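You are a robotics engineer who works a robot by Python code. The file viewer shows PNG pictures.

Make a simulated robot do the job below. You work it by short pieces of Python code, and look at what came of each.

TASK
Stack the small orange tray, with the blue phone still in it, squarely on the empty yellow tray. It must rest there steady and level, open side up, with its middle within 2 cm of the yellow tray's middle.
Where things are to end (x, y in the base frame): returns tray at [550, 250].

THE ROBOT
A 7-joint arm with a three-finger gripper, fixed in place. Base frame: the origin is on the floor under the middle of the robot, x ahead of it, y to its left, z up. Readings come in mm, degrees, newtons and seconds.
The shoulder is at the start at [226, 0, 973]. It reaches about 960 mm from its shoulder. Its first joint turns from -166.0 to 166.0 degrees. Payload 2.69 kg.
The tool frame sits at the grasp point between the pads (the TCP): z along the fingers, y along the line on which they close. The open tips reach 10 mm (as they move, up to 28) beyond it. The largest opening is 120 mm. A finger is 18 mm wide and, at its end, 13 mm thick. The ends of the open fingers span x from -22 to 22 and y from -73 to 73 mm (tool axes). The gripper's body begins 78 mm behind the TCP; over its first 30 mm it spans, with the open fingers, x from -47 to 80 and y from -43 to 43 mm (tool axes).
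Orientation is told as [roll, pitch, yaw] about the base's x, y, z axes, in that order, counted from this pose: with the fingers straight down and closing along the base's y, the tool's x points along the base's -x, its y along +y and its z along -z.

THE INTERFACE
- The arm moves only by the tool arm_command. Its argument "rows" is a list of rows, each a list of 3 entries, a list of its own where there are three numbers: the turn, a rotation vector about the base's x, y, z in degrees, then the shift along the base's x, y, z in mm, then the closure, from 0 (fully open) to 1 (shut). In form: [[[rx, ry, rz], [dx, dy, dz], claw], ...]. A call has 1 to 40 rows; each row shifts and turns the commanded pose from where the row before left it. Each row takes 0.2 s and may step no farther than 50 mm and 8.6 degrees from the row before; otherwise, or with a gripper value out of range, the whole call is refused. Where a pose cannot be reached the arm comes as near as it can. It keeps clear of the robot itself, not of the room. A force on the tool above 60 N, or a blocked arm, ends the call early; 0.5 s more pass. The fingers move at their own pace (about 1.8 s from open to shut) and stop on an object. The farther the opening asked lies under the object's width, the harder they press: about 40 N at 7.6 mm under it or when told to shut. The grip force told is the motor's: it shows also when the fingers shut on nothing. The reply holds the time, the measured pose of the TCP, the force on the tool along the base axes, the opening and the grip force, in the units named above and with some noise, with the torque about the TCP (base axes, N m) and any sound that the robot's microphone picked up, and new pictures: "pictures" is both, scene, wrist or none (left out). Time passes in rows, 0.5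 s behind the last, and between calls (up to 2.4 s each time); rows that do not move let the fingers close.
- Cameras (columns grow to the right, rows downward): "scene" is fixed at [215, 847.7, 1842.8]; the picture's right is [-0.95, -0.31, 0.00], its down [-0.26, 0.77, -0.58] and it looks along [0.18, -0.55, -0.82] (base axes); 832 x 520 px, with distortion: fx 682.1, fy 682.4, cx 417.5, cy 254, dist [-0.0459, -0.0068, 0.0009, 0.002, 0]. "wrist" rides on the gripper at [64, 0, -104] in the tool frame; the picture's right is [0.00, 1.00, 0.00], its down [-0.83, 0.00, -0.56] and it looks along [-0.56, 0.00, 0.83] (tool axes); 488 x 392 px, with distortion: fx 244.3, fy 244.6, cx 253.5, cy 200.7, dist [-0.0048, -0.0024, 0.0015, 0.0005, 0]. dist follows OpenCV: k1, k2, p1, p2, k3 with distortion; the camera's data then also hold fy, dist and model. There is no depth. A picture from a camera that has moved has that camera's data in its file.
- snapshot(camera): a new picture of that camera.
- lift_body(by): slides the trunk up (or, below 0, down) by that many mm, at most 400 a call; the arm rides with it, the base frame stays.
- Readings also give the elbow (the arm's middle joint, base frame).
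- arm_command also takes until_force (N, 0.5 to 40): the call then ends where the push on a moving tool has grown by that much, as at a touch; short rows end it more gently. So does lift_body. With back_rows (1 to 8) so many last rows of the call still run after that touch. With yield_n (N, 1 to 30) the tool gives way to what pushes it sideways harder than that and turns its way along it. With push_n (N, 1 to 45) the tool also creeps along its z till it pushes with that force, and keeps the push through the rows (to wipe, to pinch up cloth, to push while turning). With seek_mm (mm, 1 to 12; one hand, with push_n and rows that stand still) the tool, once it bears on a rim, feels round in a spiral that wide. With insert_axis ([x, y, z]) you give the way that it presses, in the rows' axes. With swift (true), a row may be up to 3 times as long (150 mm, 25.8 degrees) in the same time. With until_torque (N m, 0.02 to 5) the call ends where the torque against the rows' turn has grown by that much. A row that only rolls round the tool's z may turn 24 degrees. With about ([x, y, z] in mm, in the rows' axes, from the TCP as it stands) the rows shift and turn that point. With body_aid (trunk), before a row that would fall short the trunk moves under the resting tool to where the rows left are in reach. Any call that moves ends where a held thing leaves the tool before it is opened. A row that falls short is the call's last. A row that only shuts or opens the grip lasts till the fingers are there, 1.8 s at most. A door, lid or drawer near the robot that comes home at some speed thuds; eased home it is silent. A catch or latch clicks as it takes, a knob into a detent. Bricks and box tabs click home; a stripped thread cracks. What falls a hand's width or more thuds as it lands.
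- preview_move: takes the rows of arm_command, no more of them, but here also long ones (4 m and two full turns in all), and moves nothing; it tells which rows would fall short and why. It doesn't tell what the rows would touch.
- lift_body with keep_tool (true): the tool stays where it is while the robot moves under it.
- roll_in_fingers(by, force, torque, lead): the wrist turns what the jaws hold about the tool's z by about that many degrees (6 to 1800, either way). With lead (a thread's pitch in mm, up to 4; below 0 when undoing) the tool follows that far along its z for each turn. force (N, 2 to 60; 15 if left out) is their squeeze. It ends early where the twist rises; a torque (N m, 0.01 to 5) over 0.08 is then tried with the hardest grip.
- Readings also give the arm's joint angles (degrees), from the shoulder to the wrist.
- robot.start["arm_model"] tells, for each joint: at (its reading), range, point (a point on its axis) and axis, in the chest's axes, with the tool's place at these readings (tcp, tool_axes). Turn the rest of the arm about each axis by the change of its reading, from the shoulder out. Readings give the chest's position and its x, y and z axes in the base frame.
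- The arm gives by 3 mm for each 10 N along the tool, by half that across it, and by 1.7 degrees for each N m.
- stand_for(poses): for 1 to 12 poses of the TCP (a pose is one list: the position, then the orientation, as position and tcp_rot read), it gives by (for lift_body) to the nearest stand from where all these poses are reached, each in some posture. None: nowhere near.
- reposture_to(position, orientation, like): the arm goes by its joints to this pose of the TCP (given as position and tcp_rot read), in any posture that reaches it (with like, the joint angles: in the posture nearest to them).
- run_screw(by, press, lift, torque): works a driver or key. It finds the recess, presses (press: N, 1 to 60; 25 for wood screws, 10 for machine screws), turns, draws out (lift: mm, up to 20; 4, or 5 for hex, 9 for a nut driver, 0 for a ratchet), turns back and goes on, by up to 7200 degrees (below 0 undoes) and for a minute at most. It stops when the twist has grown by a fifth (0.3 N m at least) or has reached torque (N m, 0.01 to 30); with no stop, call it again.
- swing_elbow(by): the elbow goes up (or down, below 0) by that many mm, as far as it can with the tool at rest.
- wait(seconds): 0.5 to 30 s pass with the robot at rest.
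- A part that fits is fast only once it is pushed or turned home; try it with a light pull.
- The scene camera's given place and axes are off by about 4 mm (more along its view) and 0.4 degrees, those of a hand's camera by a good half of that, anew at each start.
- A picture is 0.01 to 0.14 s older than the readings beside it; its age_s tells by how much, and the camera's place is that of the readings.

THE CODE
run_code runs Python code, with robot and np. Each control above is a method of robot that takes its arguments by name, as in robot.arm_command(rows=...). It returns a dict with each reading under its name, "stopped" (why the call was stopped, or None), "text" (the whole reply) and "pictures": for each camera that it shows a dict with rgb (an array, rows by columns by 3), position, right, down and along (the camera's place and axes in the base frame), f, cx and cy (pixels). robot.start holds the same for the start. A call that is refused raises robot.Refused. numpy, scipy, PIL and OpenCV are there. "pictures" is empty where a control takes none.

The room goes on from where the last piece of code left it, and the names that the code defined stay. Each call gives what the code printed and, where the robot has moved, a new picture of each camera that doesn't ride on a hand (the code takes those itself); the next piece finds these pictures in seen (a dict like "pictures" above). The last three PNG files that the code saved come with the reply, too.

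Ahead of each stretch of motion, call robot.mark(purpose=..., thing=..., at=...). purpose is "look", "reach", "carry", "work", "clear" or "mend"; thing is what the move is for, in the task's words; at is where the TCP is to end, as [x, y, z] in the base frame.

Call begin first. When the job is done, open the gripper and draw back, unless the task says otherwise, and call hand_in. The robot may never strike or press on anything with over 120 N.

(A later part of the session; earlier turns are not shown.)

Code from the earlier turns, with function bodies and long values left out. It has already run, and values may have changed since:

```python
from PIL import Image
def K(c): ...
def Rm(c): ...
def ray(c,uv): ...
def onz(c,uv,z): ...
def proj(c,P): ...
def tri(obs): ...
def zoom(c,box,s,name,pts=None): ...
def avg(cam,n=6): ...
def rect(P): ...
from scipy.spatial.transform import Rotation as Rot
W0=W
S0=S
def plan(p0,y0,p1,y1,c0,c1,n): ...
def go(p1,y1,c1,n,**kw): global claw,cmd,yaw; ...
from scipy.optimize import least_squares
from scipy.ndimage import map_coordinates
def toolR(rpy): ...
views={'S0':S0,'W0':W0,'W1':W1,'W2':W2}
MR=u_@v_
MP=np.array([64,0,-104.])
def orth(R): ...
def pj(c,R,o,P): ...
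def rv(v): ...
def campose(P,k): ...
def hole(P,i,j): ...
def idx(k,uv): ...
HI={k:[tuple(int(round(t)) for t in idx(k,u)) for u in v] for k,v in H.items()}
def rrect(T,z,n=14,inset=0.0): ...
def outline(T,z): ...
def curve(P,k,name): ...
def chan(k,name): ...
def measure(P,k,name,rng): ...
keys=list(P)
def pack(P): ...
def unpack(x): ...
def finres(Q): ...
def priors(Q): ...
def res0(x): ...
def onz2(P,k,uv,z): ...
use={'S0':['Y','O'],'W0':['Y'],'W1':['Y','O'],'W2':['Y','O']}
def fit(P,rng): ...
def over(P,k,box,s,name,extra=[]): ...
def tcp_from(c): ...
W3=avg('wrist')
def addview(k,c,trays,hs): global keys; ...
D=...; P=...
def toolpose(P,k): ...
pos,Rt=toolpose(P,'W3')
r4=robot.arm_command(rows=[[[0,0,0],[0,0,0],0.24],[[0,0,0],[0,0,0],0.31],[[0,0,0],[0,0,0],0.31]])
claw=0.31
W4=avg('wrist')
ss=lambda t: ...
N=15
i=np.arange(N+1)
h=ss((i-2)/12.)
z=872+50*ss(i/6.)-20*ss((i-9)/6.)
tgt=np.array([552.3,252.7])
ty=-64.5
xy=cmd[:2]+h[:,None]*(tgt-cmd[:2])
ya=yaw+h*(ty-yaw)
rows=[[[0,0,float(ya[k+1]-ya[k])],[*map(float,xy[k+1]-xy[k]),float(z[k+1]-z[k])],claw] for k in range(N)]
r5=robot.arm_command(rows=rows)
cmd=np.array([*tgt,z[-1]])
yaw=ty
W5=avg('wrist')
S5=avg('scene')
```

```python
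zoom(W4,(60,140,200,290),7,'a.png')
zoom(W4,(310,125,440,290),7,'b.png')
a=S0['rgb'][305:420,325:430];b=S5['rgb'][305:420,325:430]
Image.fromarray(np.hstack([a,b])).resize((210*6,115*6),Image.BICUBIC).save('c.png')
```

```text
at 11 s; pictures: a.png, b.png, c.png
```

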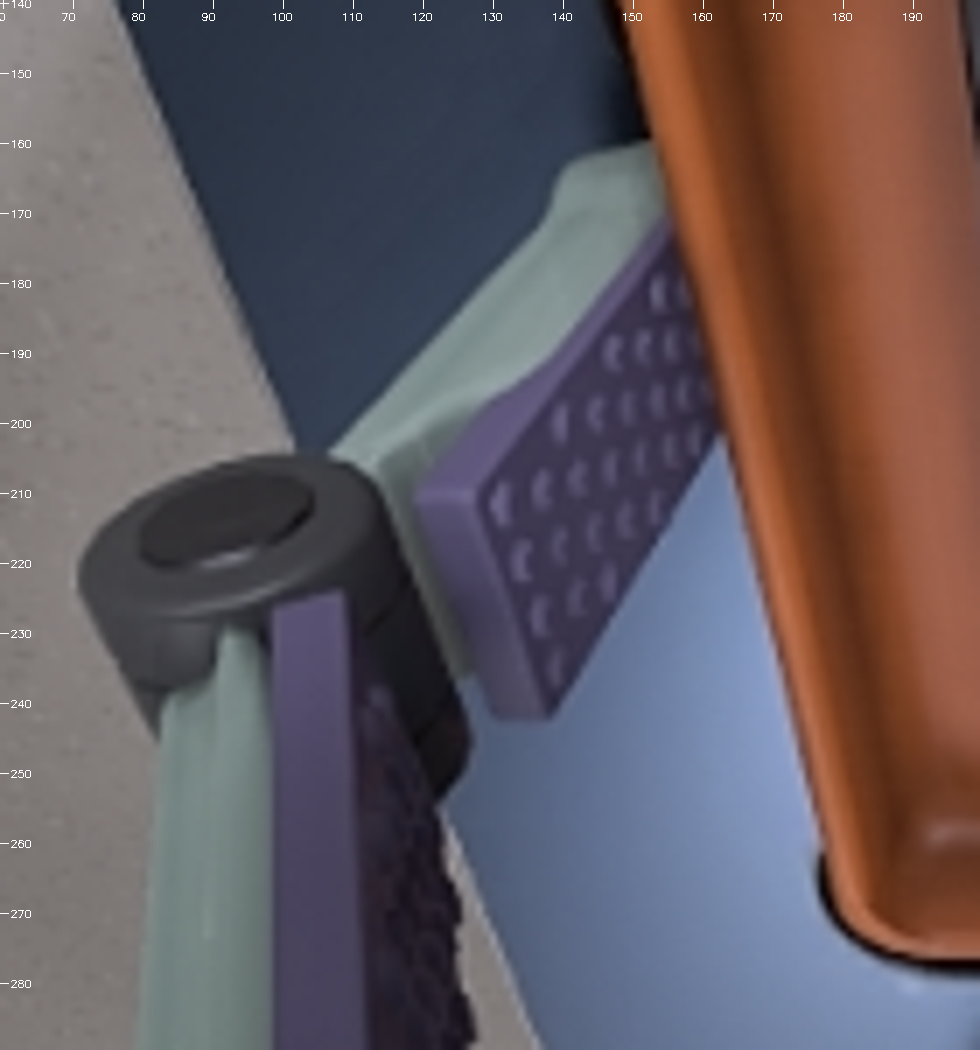

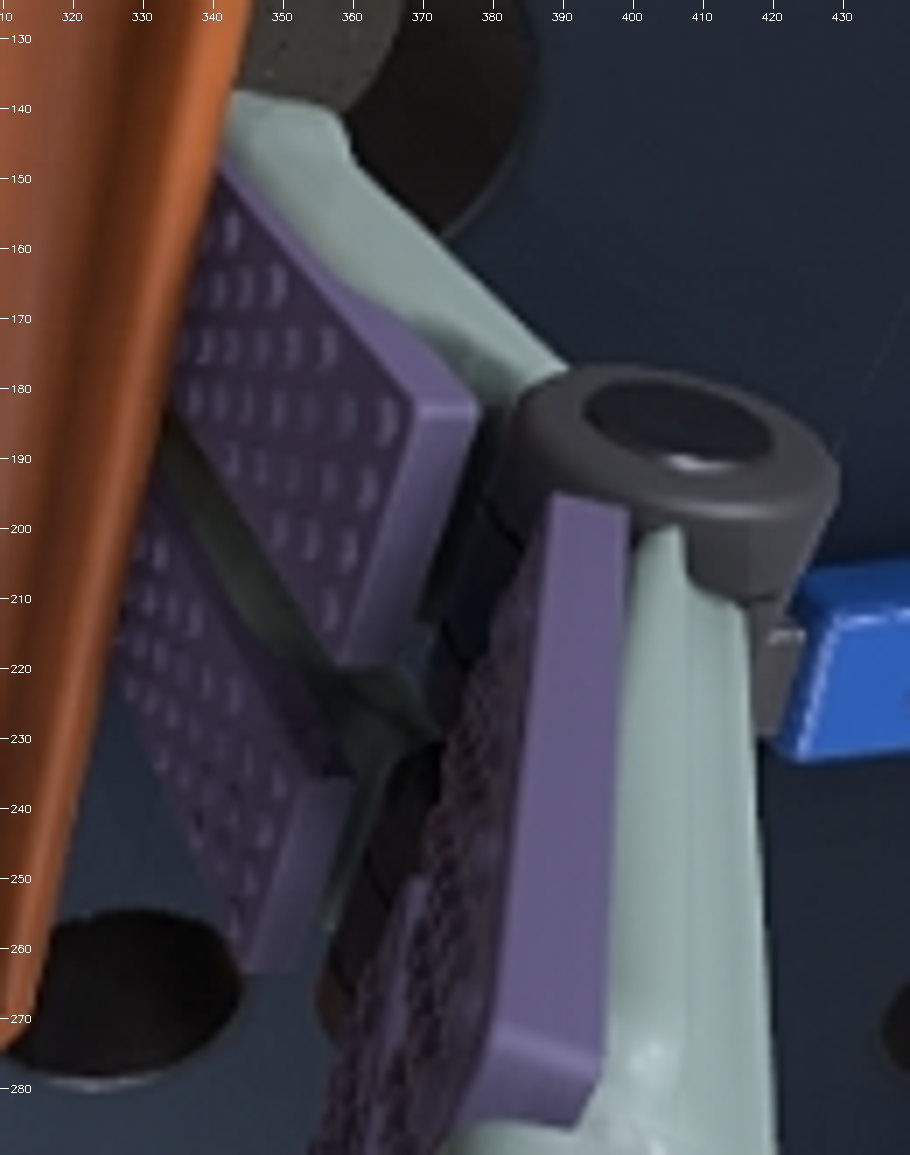

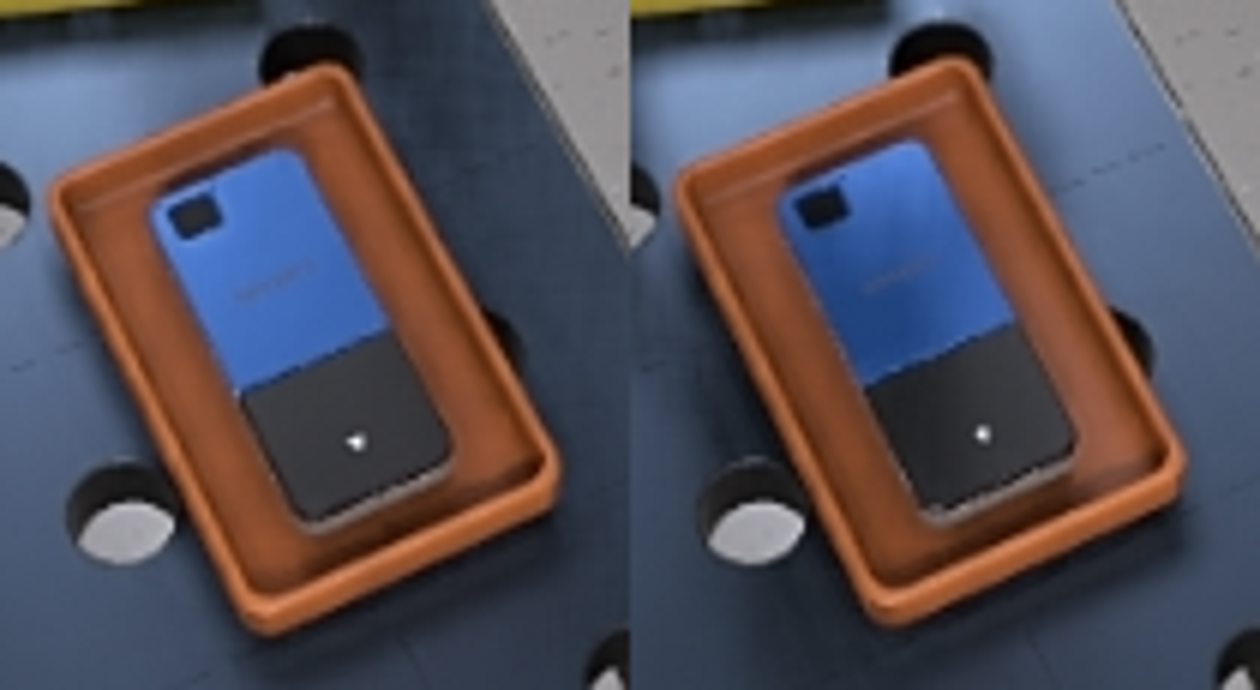

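```python
def toolpt(uv,x):
    d=P['wm'];R=rv(d[3:])@MR;o=MP+MR.T@d[:3]
    c=dict(W0);c['right'],c['down'],c['along']=R;r=ray(c,uv);return o+r*(x-o[0])/r[0]
def toolpt_z(uv,z):
    d=P['wm'];R=rv(d[3:])@MR;o=MP+MR.T@d[:3]
    c=dict(W0);c['right'],c['down'],c['along']=R;r=ray(c,uv);return o+r*(z-o[2])/r[2]
print('W0 base',toolpt((72.5,229),9),toolpt((429,201),22))
print('W0 tip',toolpt((129.3,169.7),9),toolpt((368.7,146.5),22))
print('W2 base',toolpt((102.5,217.5),9),toolpt((395.5,189),22))
print('W2 tip',toolpt((148.5,163.8),9),toolpt((349.3,141.5),22))
print('W4 base',toolpt((128.5,210),9),toolpt((369,182),22))
print('W4 rim',toolpt((156.5,173),9),toolpt((341,148.5),22))
print('W2 heel',toolpt((122.5,167),9),toolpt((376.5,144.5),22))
print('W4 heel',toolpt((140.5,163.5),9),toolpt((358,141.5),22))
zoom(W5,(70,140,210,290),7,'a.png')
zoom(W5,(300,125,430,290),7,'b.png')
zoom(W5,(140,0,350,130),5,'c.png')
```

```text
W0 base [  9.   -60.83 -36.47] [ 22.    60.17 -37.71]
W0 tip [  9.   -59.88   9.88] [22.   59.58  9.75]
W2 base [  9.   -53.54 -29.86] [ 22.    52.86 -30.25]
W2 tip [  9.   -52.52  16.88] [22.   52.34 16.45]
W4 base [  9.   -45.76 -25.08] [ 22.    45.49 -25.36]
W4 rim [  9.   -44.84   6.27] [22.   45.16  6.94]
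W2 heel [  9.   -64.7   12.99] [22.   64.59 12.51]
W4 heel [  9.   -56.93  17.24] [22.   56.83 16.54]
at 11 s; pictures: a.png, b.png, c.png
```

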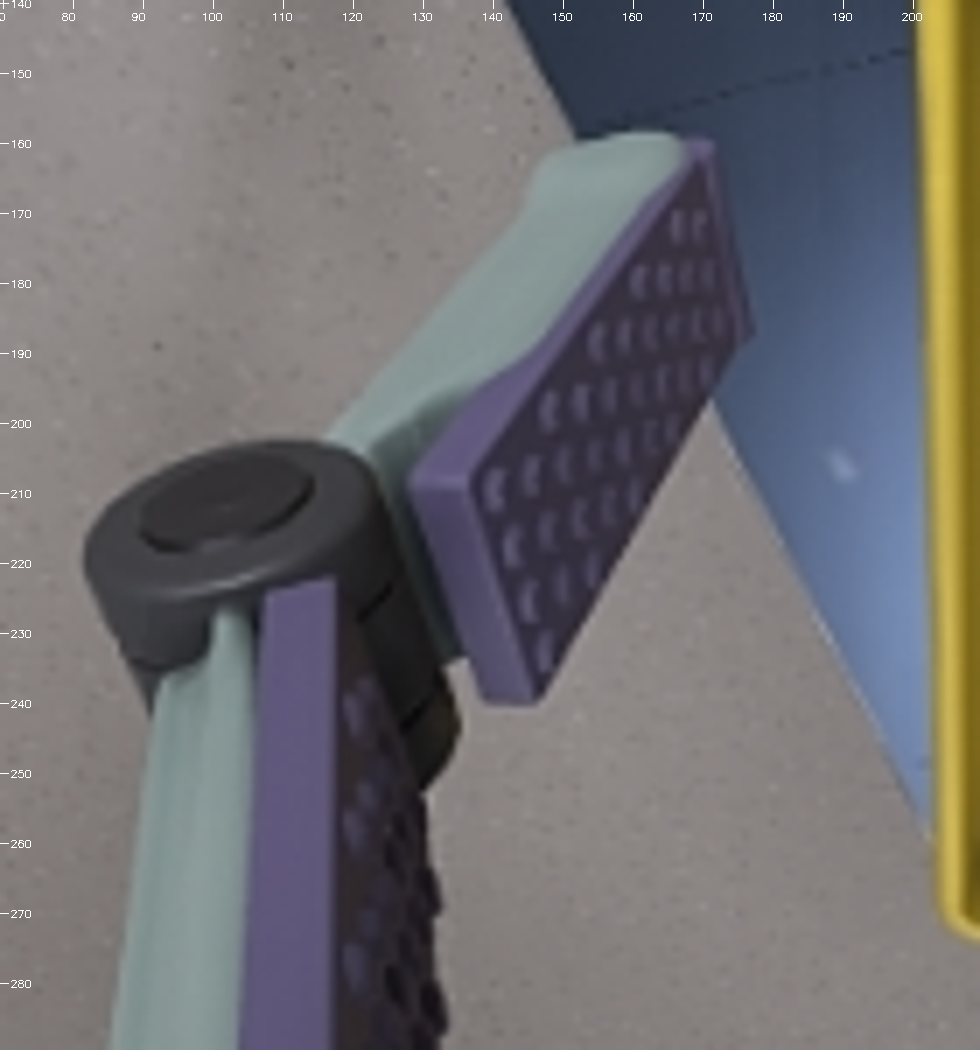

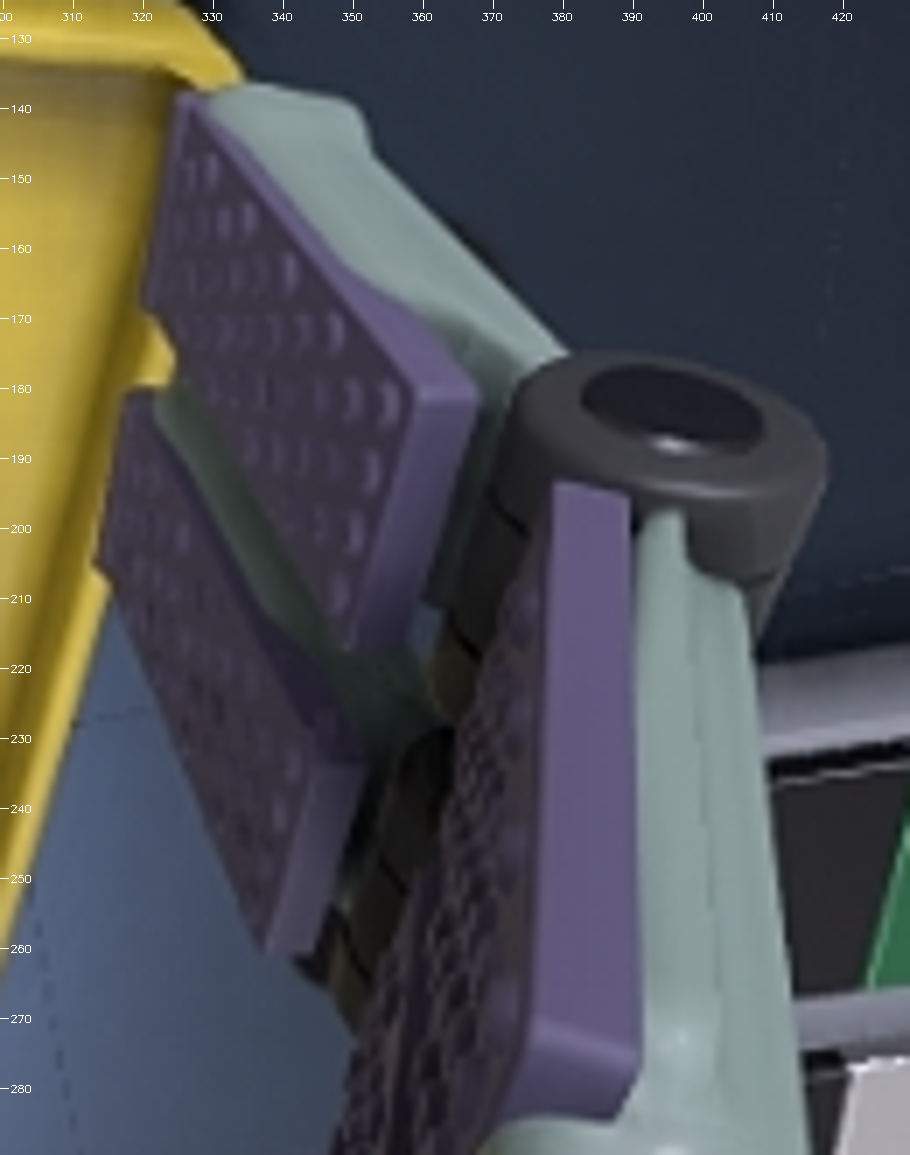

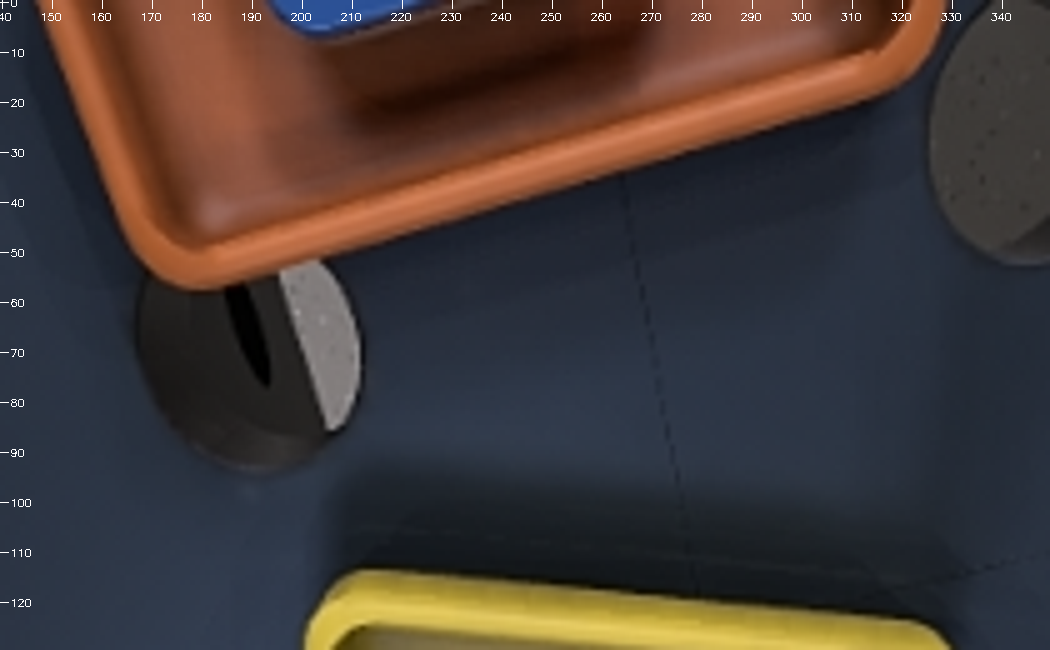

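```python
P['O2']=P['O'].copy();P['O2'][:2]+=[1.7,-1.7]
TR=('Y','O','O2')
def curve(P,k,name):
    R,o=campose(P,k)
    if isinstance(name,str):
        T=P[name].copy()
        if name[0]=='O': T[3:]=P['O'][3:]
        p,n,s=rrect(T,T[5]);t=np.c_[-n[:,1],n[:,0],n[:,2]]
        rr=1.8
        d=np.einsum('ij,ij->i',o-p,n);facing=d>0
        c=p-n*rr;c[:,2]=np.where(facing,P['grid'][4]+rr,T[5]-rr)
        v=o-c;v-=t*np.einsum('ij,ij->i',v,t)[:,None];v/=np.linalg.norm(v,axis=1)[:,None]
        m=np.cross(t,v);m*=np.sign(np.einsum('ij,ij->i',m,n))[:,None]
        return c+m*rr,n,t
    c=hole(P,*name);a=np.linspace(0,2*np.pi,16,endpoint=False);n=np.c_[np.cos(a),np.sin(a),0*a]
    return c+n*P['grid'][5],n,np.c_[-n[:,1],n[:,0],n[:,2]]
_measure=measure;_chan=chan
def chan(k,name):
    im=views[k]['rgb'].astype(float)
    if name=='Y': return (im[...,0]+im[...,1])/2-im[...,2]
    if isinstance(name,str): return im[...,0]-im[...,2]
    return -(im[...,2]-0.6*im[...,0])
def measure(P,k,name,rng):
    c=views[k];R,o=campose(P,k);p,n,t=curve(P,k,name);T=isinstance(name,str)
    u=pj(c,R,o,p);tu=pj(c,R,o,p+t*.5)-u;nu=np.c_[tu[:,1],-tu[:,0]];nu/=np.linalg.norm(nu,axis=1)[:,None]
    sg=np.sign(np.einsum('ij,ij->i',pj(c,R,o,p+n*.5)-u,nu));nu*=sg[:,None]
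    ch=chan(k,name);s=np.arange(-rng-1,rng+1.01,.25);out=[];h,w=ch.shape
    for i in range(len(p)):
        if not(4<u[i,0]<w-5 and 4<u[i,1]<h-5):continue
        if k[0]=='W' and u[i,1]>318:continue
        tt=np.array([-nu[i,1],nu[i,0]])
        v=np.mean([map_coordinates(ch,(u[i]+q*tt+s[:,None]*nu[i]).T[::-1],order=1,mode='nearest') for q in((-1,0,1) if T else (0,))],0)
        g=v[:-8]-v[8:];sg_=s[4:-4];j=int(np.argmax(g))
        if j in(0,len(g)-1) or g[j]<(20 if T else 10):continue
        if not T and (v[j]<-25):continue
        m=(abs(sg_-sg_[j])<1.6)&(g>g[j]*.5);d=np.sum(sg_[m]*(g[m]-g[j]*.5))/np.sum(g[m]-g[j]*.5)
        out.append((i,*(u[i]+d*nu[i]),*nu[i]))
    return np.array(out)
def priors(Q):
    r=[Q['sc']/[3,3,6,.35,.35,.35],Q['wm']/[2,2,3,.15,.15,.15],[(Q['Y'][6]-8),(Q['O'][6]-8),Q['fin'][2]/.7,Q['fin'][3]/.7,(Q['fin'][0]-10)/.7]]
    for k in views:
        if k[0]=='W': r.append(Q[k]/[.8,.8,.8,.12,.12,.12])
    for k in Q:
        if k[0]=='O' and k!='O': r.append(Q[k][3:]-Q['O'][3:])
    return np.concatenate(r)
def fit(P,rng):
    M=[]
    for k in views:
        for nm in use[k]+HI.get(k,[]):
            m=measure(P,k,nm,rng if k[0]=='W' else min(rng,2))
            if len(m):M.append((k,nm,m))
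    npr=len(priors(P))
    def res(x,sep=False):
        Q=unpack(x);r=[finres(Q)/.5];D=[]
        for k,nm,m in M:
            R,o=campose(Q,k);p,n,t=curve(Q,k,nm);u=pj(views[k],R,o,p[m[:,0].astype(int)])
            e=np.einsum('ij,ij->i',u-m[:,1:3],m[:,3:5]);D.append((k,nm,e,m[:,0]));r.append(e/(.6 if isinstance(nm,str) else .8))
        if sep:return D
        r=np.concatenate(r);r=np.sign(r)*np.sqrt(np.log1p(r*r))
        return np.r_[priors(Q),r]
    s=least_squares(res,pack(P),max_nfev=15)
    return unpack(s.x),res(s.x,True)
def report(D):
    for k in P: print(k,P[k])
    for k,nm,e,i in D:
        if isinstance(nm,str): print(k,nm,[(s,int((i//14==s).sum()),round(float(np.median(e[i//14==s])),2)) for s in range(4) if (i//14==s).any()])
addview('W5',W5,['Y','O2'],[(-1,1),(0,1),(-1,-1),(-1,-2),(1,0)])
views['S5']=S5;use['S5']=['O2'];HI['S5']=[]
for rng in(5,3,2): P,D=fit(P,rng)
report(D)
def over(P,k,box,s,name,trays,extra=[]):
    R,o=campose(P,k);L=[]
    for nm in trays: L.append(pj(views[k],R,o,outline(P[nm],P[nm][5]-1)))
    for ij in HI.get(k,[]): L.append(pj(views[k],R,o,curve(P,k,ij)[0]))
    for e in extra:L.append(pj(views[k],R,o,e))
    zoom(views[k],box,s,name,L)
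over(P,'W5',(140,0,390,330),3,'a.png',['Y','O2']);over(P,'S5',(325,305,430,420),8,'b.png',['O2'])
```

```text
sc [-0.37  1.26  7.98 -0.07 -0.12  0.21]
wm [ 2.88 -1.92 -0.84  0.04 -0.42  0.05]
grid [601.06 317.91  45.1  100.04 847.94  14.07]
Y [552.27 251.24  25.8   89.07 147.77 866.75   8.  ]
O [431.58 402.02  45.23  89.94 139.63 865.93   8.  ]
fin [ 9.78 15.49 -0.08  0.01]
W0 [-0.2  -0.45  0.18 -0.08 -0.04  0.02]
W1 [-0.48 -0.15  1.04  0.03 -0.09 -0.06]
W2 [ 0.52 -0.52 -0.25  0.13 -0.09  0.04]
W3 [ 0.24  0.21 -0.25  0.08 -0.06 -0.  ]
O2 [433.88 399.88  45.05  89.94 139.63 865.93   8.  ]
W5 [-0.12  0.9  -0.56  0.03  0.01  0.04]
S0 Y [(0, 14, -0.1), (1, 14, 0.0), (2, 14, -0.28), (3, 14, 0.07)]
S0 O [(0, 14, 0.07), (1, 14, 0.32), (2, 14, -0.09), (3, 14, 0.06)]
W0 Y [(0, 9, -0.04), (2, 5, 0.4), (3, 14, 0.0)]
W1 Y [(0, 14, 0.14), (1, 14, -0.08), (2, 14, 0.39), (3, 14, -0.18)]
W1 O [(0, 8, -0.12), (2, 7, -0.13), (3, 14, -0.02)]
W2 Y [(0, 9, 0.12), (1, 14, 0.3), (2, 14, 0.05)]
W2 O [(0, 14, -0.06), (1, 14, -0.07), (2, 14, 0.01), (3, 14, 0.05)]
W3 O [(0, 14, 0.05), (1, 14, -0.05), (2, 14, 0.07), (3, 14, -0.18)]
W5 Y [(0, 9, -0.16), (1, 14, -0.08), (2, 14, -0.18), (3, 14, 0.12)]
W5 O2 [(2, 2, 0.08), (3, 14, -0.03)]
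S5 O2 [(0, 14, -0.01), (1, 14, 0.09), (2, 14, 0.05), (3, 14, 0.34)]
at 11 s; pictures: a.png, b.png
```

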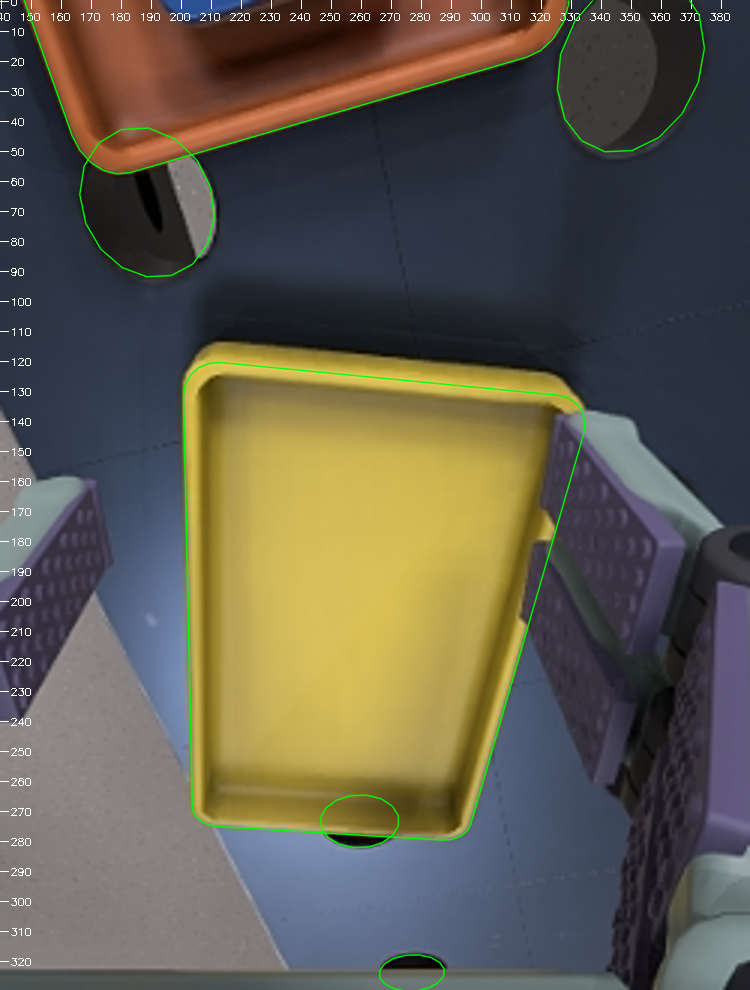

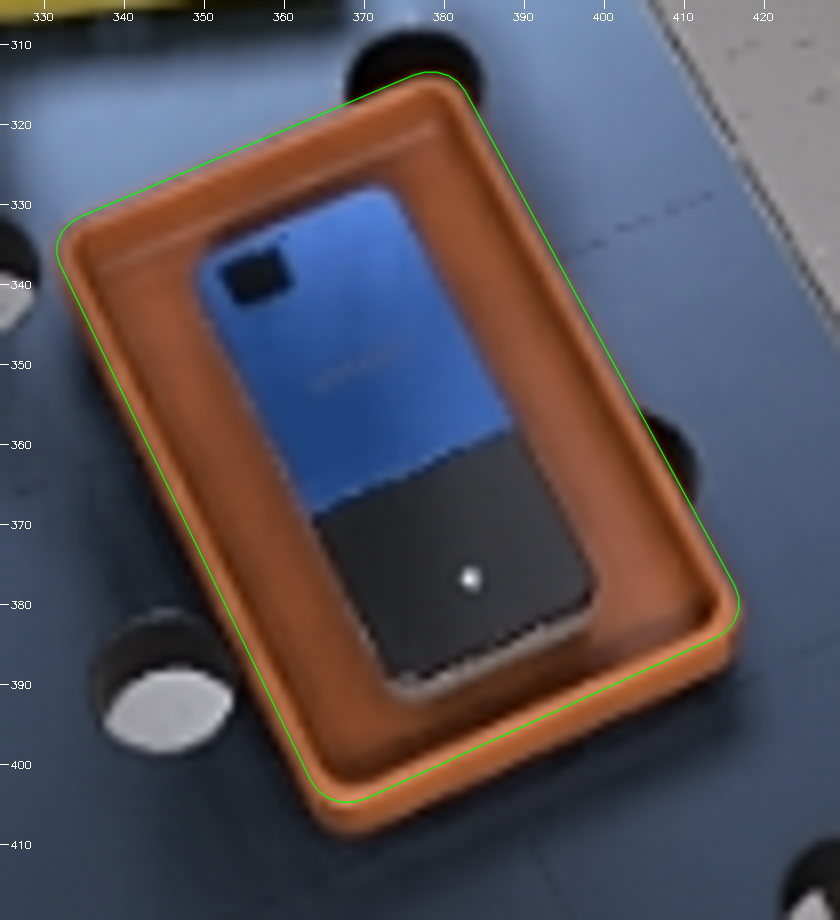

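```python
robot.mark(purpose='mend',thing='small orange tray',at=[433,401,872])
cmd=np.array(r5['position'],float);R0=Rot.from_euler('xyz',[0.05,0.3,-59.2],degrees=True);R1=Rot.from_euler('xyz',[0,0,-45.3],degrees=True)
drv=(R1*R0.inv()).as_rotvec(degrees=True)
N=13;i=np.arange(N+1);h=ss(i/9.);tgt=np.array([433.3,400.7])
z=cmd[2]+(872-cmd[2])*ss((i-6)/7.);xy=cmd[:2]+h[:,None]*(tgt-cmd[:2])
print(np.c_[xy,z])
rows=[[[float(v) for v in drv*(h[k+1]-h[k])],[*map(float,xy[k+1]-xy[k]),float(z[k+1]-z[k])],0.14] for k in range(N)]
r6=robot.arm_command(rows=rows);print(r6['text']);cmd=np.array([*tgt,872]);yaw=-45.3;claw=0.14
W6=avg('wrist');print(tcp_from(W6))
addview('W6',W6,['O2'],[(0,2),(0,1),(1,1)])
for rng in(5,3,2): P,D=fit(P,rng)
pos,Rt=toolpose(P,'W6');print(pos,Rot.from_matrix(Rt@np.diag([-1,1,-1.])).as_euler('xyz',degrees=True),Rt.T@(np.array([*P['O2'][:2],P['O'][5]])-pos),P['O2'],P['grid'])
over(P,'W6',(0,0,488,392),2,'a.png',['O2'])
```

```text
[[517.7  294.6  918.8 ]
 [514.81 298.24 918.8 ]
 [507.05 307.99 918.8 ]
 [495.82 322.11 918.8 ]
 [482.5  338.84 918.8 ]
 [468.5  356.46 918.8 ]
 [455.18 373.19 918.8 ]
 [443.95 387.31 916.21]
 [436.19 397.06 909.52]
 [433.3  400.7  900.38]
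 [433.3  400.7  890.42]
 [433.3  400.7  881.28]
 [433.3  400.7  874.59]
 [433.3  400.7  872.  ]]
t: 13.8
position: [433.1, 400.7, 873.5]
tcp_rot: [0.1, -0.2, -45.2]
ft_force: [0.3, -0.6, -0.1]
wrist_torque: [0.0, 0.02, 0.0]
width: 103.4
gripper_force: 0.1
joint angles: [-119.3, 100.7, 76.9, 109.9, -104.8, -98.1, 52.2]
elbow: [84.5, 323.8, 1048.1]
joints allow a turn about the tool's z of: [120.0, -50.0]
trunk travel left (down, up): [-551.0, 62.0]
chest position: [125.8, 0.8, 973.8]
chest axes: [[1.0, 0.0, 0.0], [0.0, 1.0, 0.0], [0.0, 0.0, 1.0]]
(array([432.26, 400.22, 873.77]), array([ -0.01,  -0.24, -44.87]))
[432.85 400.12 873.41] [  0.07  -0.24 -44.81] [-0.66  0.57  7.41] [433.75 400.04  45.1   89.97 139.76 866.     8.  ] [600.99 317.89  45.1  100.07 848.04  14.05]
at 14 s; pictures: scene, a.png
```

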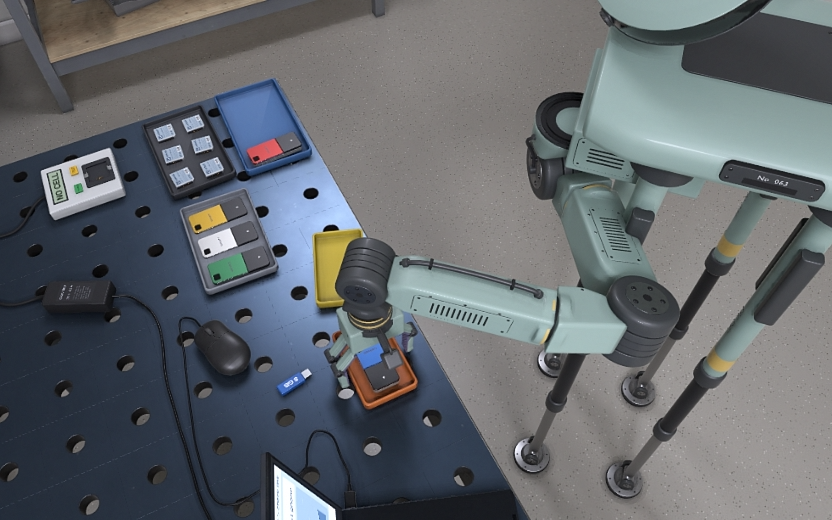

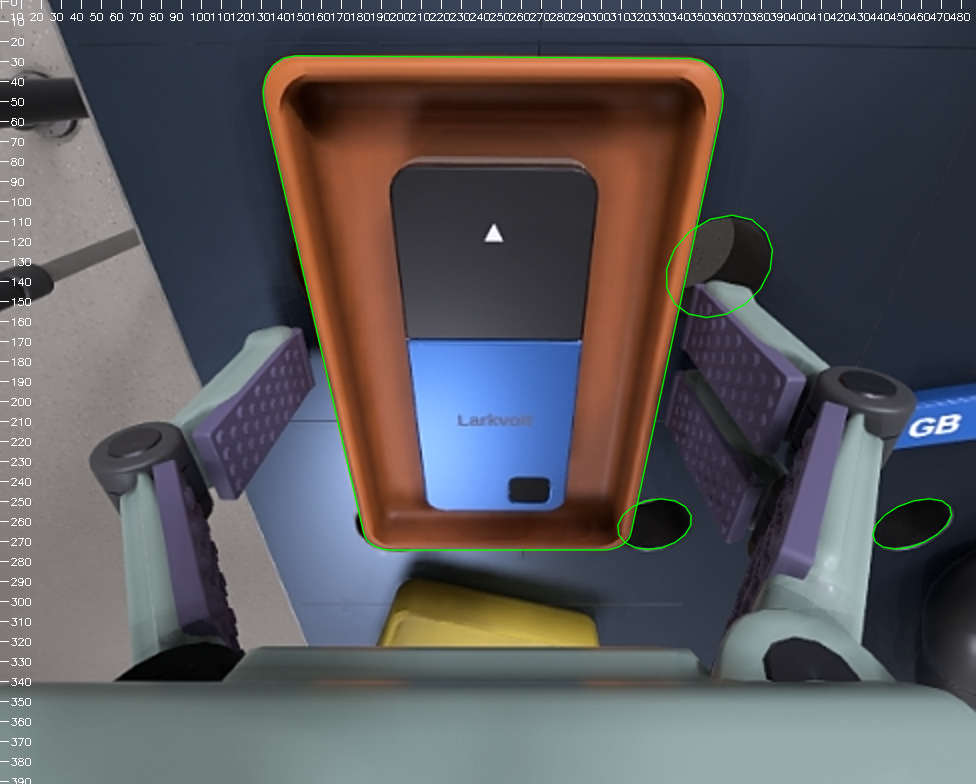

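```python
rows=[[[0,0,0],[0.5,0,-2],0.18],[[0,0,0],[0.3,0,-1.1],0.24],[[0,0,0],[0,0,0],0.36],[[0,0,0],[0,0,0],0.36],[[0,0,0],[0,0,0],0.36]]
r7=robot.arm_command(rows=rows);print(r7['text']);cmd=cmd+[0.8,0,-3.1];claw=0.36
W7=avg('wrist')
if r7['stopped'] is None and r7['width']>86 and abs(r7['ft_force'][2])<5:
    robot.mark(purpose='carry',thing='small orange tray with the blue phone',at=[552,252,889])
    rows=[[[0,0,0],[0,0,d],claw] for d in (1,2,3,3,1,0,0)]
    r8=robot.arm_command(rows=rows);print(r8['text']);cmd=cmd+[0,0,10]
    W8=avg('wrist')
    Image.fromarray(np.hstack([W7['rgb'],W8['rgb']])).resize((488*3,588),Image.LANCZOS).save('a.png')
```

```text
t: 15.5
position: [434.6, 402.1, 871.4]
tcp_rot: [0.0, -0.2, -45.2]
ft_force: [1.2, 0.8, 2.5]
mean force: [0.27, 0.54, 3.25]
wrist_torque: [-0.02, 0.06, 0.0]
width: 90.1
gripper_force: 39.8
joint angles: [-119.1, 100.5, 77.2, 109.9, -104.5, -98.1, 52.1]
elbow: [82.5, 326.0, 1048.6]
joints allow a turn about the tool's z of: [120.0, -50.0]
trunk travel left (down, up): [-551.0, 62.0]
chest position: [125.7, 0.7, 973.9]
chest axes: [[1.0, 0.0, 0.0001], [0.0, 1.0, 0.0001], [-0.0001, -0.0001, 1.0]]
t: 17.0
position: [433.8, 401.1, 879.5]
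tcp_rot: [0.1, -0.2, -45.2]
ft_force: [0.6, 0.0, -1.3]
mean force: [-0.29, -0.3, -1.73]
wrist_torque: [0.01, 0.02, 0.0]
width: 90.1
gripper_force: 39.5
joint angles: [-119.1, 100.9, 76.2, 109.6, -105.2, -98.8, 52.2]
elbow: [83.4, 324.6, 1048.4]
joints allow a turn about the tool's z of: [120.0, -50.0]
trunk travel left (down, up): [-551.0, 62.0]
chest position: [125.8, 0.9, 973.8]
chest axes: [[1.0, 0.0, -0.0001], [0.0, 1.0, -0.0001], [0.0001, 0.0001, 1.0]]
at 17 s; pictures: scene, a.png
```

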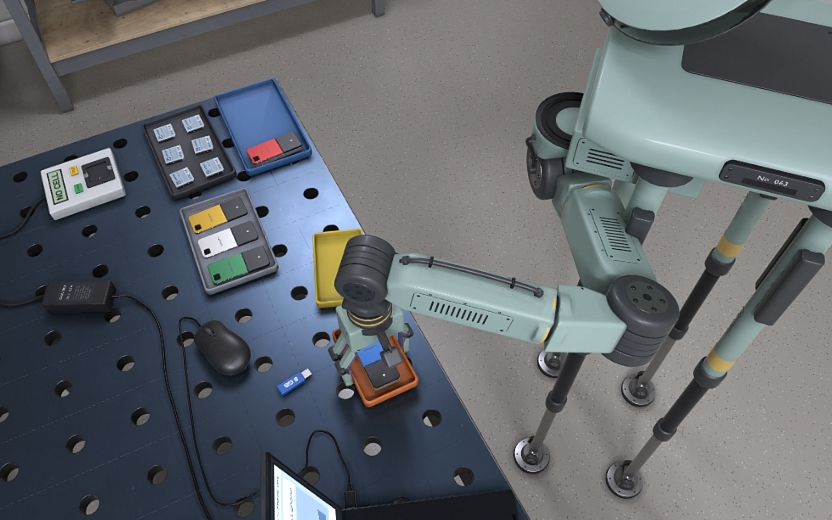

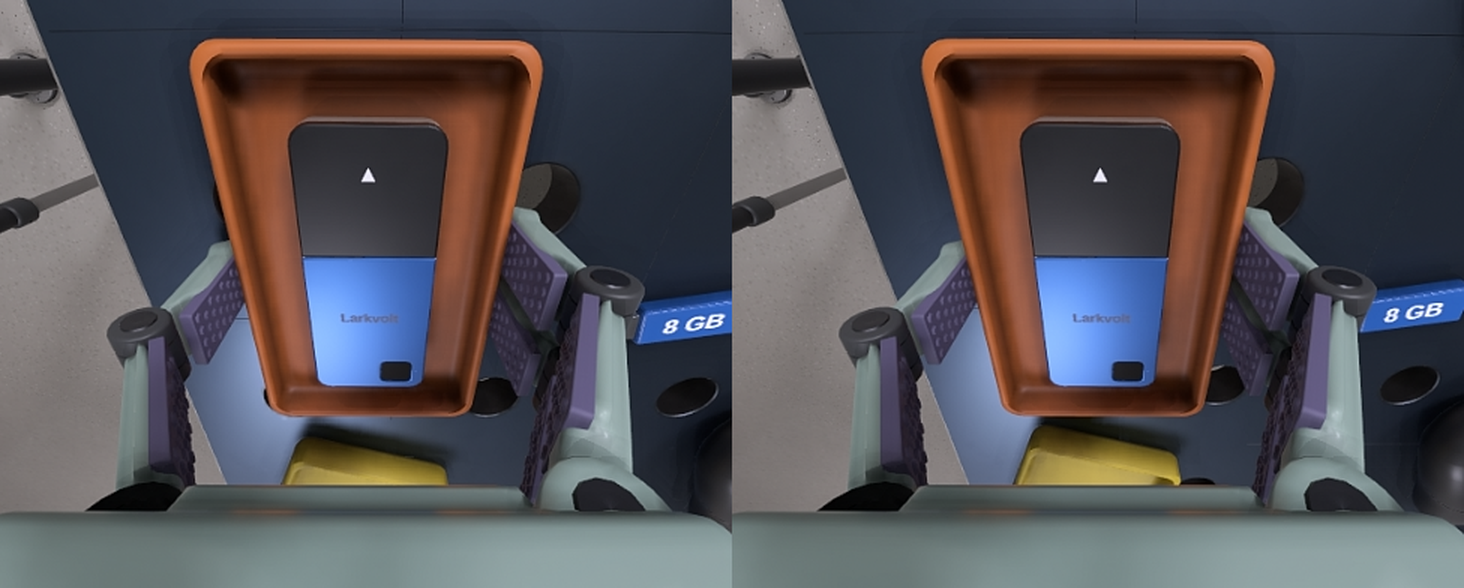

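```python
N=18;i=np.arange(N+1)
h=ss((i-3)/15.);z=cmd[2]+(903-cmd[2])*ss(i/6.)-6*ss((i-12)/6.)
tgt=np.array([552.5,251.85]);ty=-64.6
xy=cmd[:2]+h[:,None]*(tgt-cmd[:2]);ya=yaw+h*(ty-yaw)
rows=[[[0,0,float(ya[k+1]-ya[k])],[*map(float,xy[k+1]-xy[k]),float(z[k+1]-z[k])],claw] for k in range(N)]
r9=robot.arm_command(rows=rows);print(r9['text']);cmd=np.array([*tgt,z[-1]]);yaw=ty
W9=avg('wrist');S9=avg('scene');print(tcp_from(W9))
Image.fromarray(W9['rgb']).resize((488*2,392*2),Image.LANCZOS).save('wrist.png')
zoom(S9,(285,200,405,330),8,'a.png')
```

```text
t: 20.9
position: [551.6, 253.7, 899.2]
tcp_rot: [0.0, -0.1, -64.5]
ft_force: [-0.1, 0.4, -1.3]
wrist_torque: [-0.02, 0.0, 0.0]
width: 90.1
gripper_force: 39.4
joint angles: [-98.8, 105.1, 74.4, 116.0, -110.5, -96.8, 44.0]
elbow: [207.7, 348.3, 1079.3]
joints allow a turn about the tool's z of: [130.0, -40.0]
trunk travel left (down, up): [-551.0, 62.0]
chest position: [126.0, -1.1, 976.5]
chest axes: [[1.0, 0.0, -0.0001], [0.0, 1.0, -0.0001], [0.0001, 0.0001, 1.0]]
(array([551.83, 250.21, 898.26]), array([  0.1 ,  -0.05, -64.13]))
at 21 s; pictures: scene, wrist.png, a.png
```

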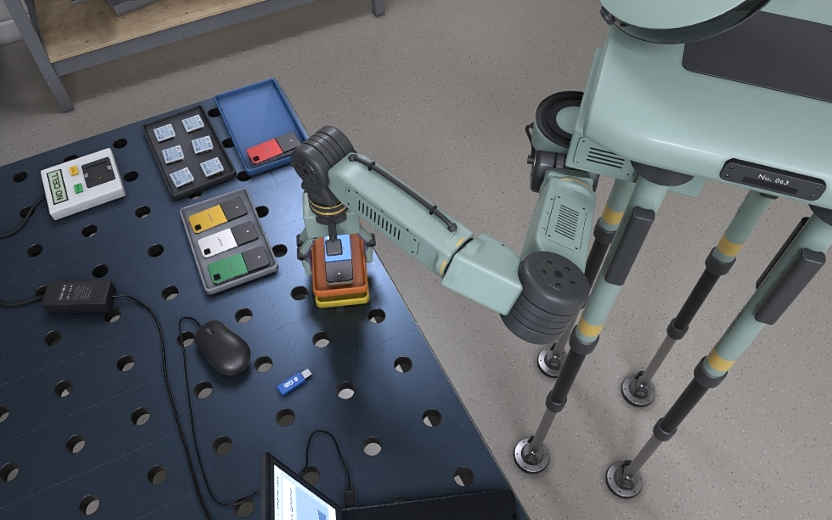

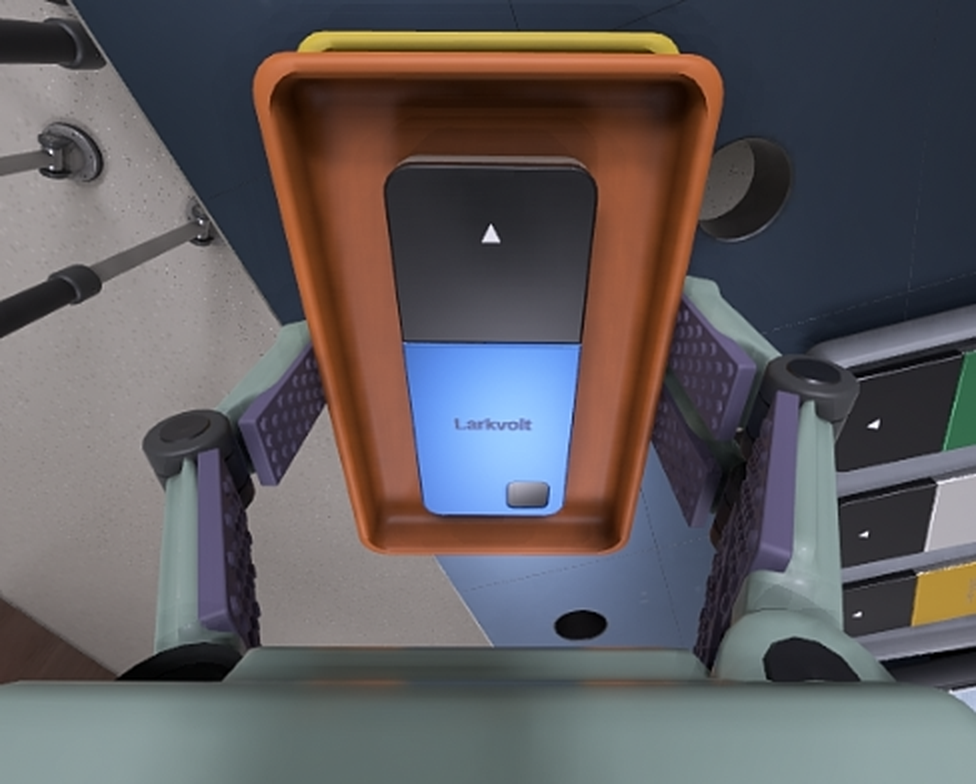

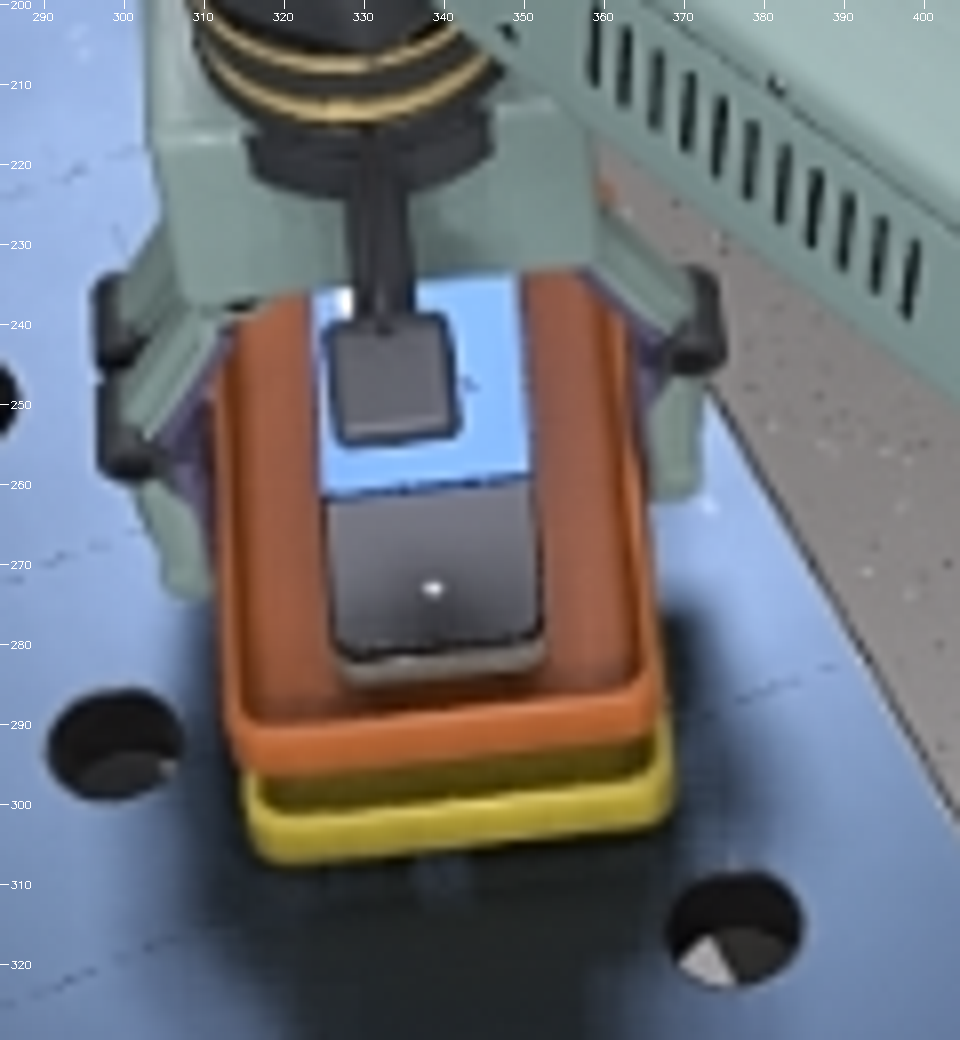

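```python
views['W9']=W9;P['W9']=np.zeros(6)
def crossings(ch,v,lo,hi):
    row=ch[v,lo:hi];t=(np.percentile(row,80)+np.median(np.r_[row[:4],row[-4:]]))/2
    on=np.where(row>t)[0];a,b=on[0],on[-1]
    return lo+a-1+(t-row[a-1])/(row[a]-row[a-1]),lo+b+(row[b]-t)/(row[b]-row[b+1])
im=W9['rgb'].astype(float);ych=im[...,1]-im[...,2];och=im[...,0]-im[...,2]
# orange in the tool frame
def tp(uv,z): return toolpt_z(uv,z)
for zt in (6.5,):
    for v in (50,70,100,130,250,262):
        lo,hi=(110,380) if v<200 else (165,330)
        a,b=crossings(och,v,lo,hi);A,B=tp((a,v),zt),tp((b,v),zt);print('O',v,A,B,'mid',(A[1]+B[1])/2,'w',B[1]-A[1])
zy=898-866.7+1.5
for v in (19,20,21,22,23,24):
    a,b=crossings(ych,v,135,355);A,B=tp((a,v),zy),tp((b,v),zy);print('Y',v,round(a,1),round(b,1),A,B,'mid',(A[1]+B[1])/2,'w',B[1]-A[1])
for u in (175,210,245,280,315):
    col=ych[8:22,u];t=(col.max()+col[:3].mean())/2;j=np.where(col>t)[0][0];vy=8+j-1+(t-col[j-1])/(col[j]-col[j-1])
    c2=(im[...,0]-im[...,1])[22:34,u];t=(c2.max()+c2[:3].min())/2;j=np.where(c2>t)[0][0];vo=22+j-1+(t-c2[j-1])/(c2[j]-c2[j-1])
    c3=och[268:286,u] ;t=(c3.max()+c3[-3:].mean())/2;j=np.where(c3>t)[0][-1];vf=268+j+(c3[j]-t)/(c3[j]-c3[min(j+1,17)]+1e-6)
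    print(u,tp((u,vy),zy),tp((u,vo),6.5),tp((u,vf),5.8))
# scene check
views['S9']=S9
R,o=campose(P,'S9');T=P['Y'].copy();T[3:5]=[90,140]
zoom(S9,(295,215,385,320),10,'a.png',[pj(S9,R,o,outline(T,898-5-1)),pj(S9,R,o,outline(P['Y'],865.7))])
zoom(W9,(120,0,370,70),5,'b.png')
```

```text
O 50 [ 62.   -45.76   6.5 ] [62.35 45.3   6.5 ] mid -0.22742701743256077 w 91.05755264566335
O 70 [ 55.14 -45.57   6.5 ] [55.46 45.15  6.5 ] mid -0.20778733984176156 w 90.72467500271935
O 100 [ 43.77 -45.45   6.5 ] [44.04 45.2   6.5 ] mid -0.12192736946091998 w 90.64941162308823
O 130 [ 30.86 -45.51   6.5 ] [31.09 45.02  6.5 ] mid -0.24789728740303474 w 90.52912106253501
O 250 [-44.92 -46.01   6.5 ] [-45.    44.64   6.5 ] mid -0.6883328755144582 w 90.6467609918322
O 262 [-55.77 -46.15   6.5 ] [-55.9   44.72   6.5 ] mid -0.7139218148073923 w 90.86416536563083
Y 19 151.8 334.8 [ 73.   -42.21  32.8 ] [73.35 40.25 32.8 ] mid -0.9831358307272815 w 82.46146771376058
Y 20 150.7 335.9 [ 72.64 -42.77  32.8 ] [72.98 40.8  32.8 ] mid -0.9866957785028667 w 83.57234718152574
Y 21 149.8 336.7 [ 72.27 -43.28  32.8 ] [72.62 41.26 32.8 ] mid -1.0102692643021314 w 84.54567064906004
Y 22 149.0 337.7 [ 71.9 -43.7  32.8] [72.25 41.76 32.8 ] mid -0.9702771907186971 w 85.46634271953846
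Y 23 148.3 338.5 [ 71.53 -44.1   32.8 ] [71.89 42.2  32.8 ] mid -0.9478336212185674 w 86.2974555545685
Y 24 147.8 339.1 [ 71.16 -44.45  32.8 ] [71.52 42.57 32.8 ] mid -0.9411358624156065 w 87.02055682575462
175 [ 74.45 -31.52  32.8 ] [ 69.78 -25.42   6.5 ] [-76.42 -50.44   5.8 ]
210 [ 74.37 -15.9   32.8 ] [ 69.75 -12.57   6.5 ] [-69.86 -25.49   5.8 ]
245 [74.44 -0.25 32.8 ] [69.79  0.3   6.5 ] [-69.84  -1.66   5.8 ]
280 [74.5  15.42 32.8 ] [69.77 13.19  6.5 ] [-70.    22.23   5.8 ]
315 [74.5  31.12 32.8 ] [69.74 26.11  6.5 ] [-62.53  45.08   5.8 ]
at 21 s; pictures: a.png, b.png
```

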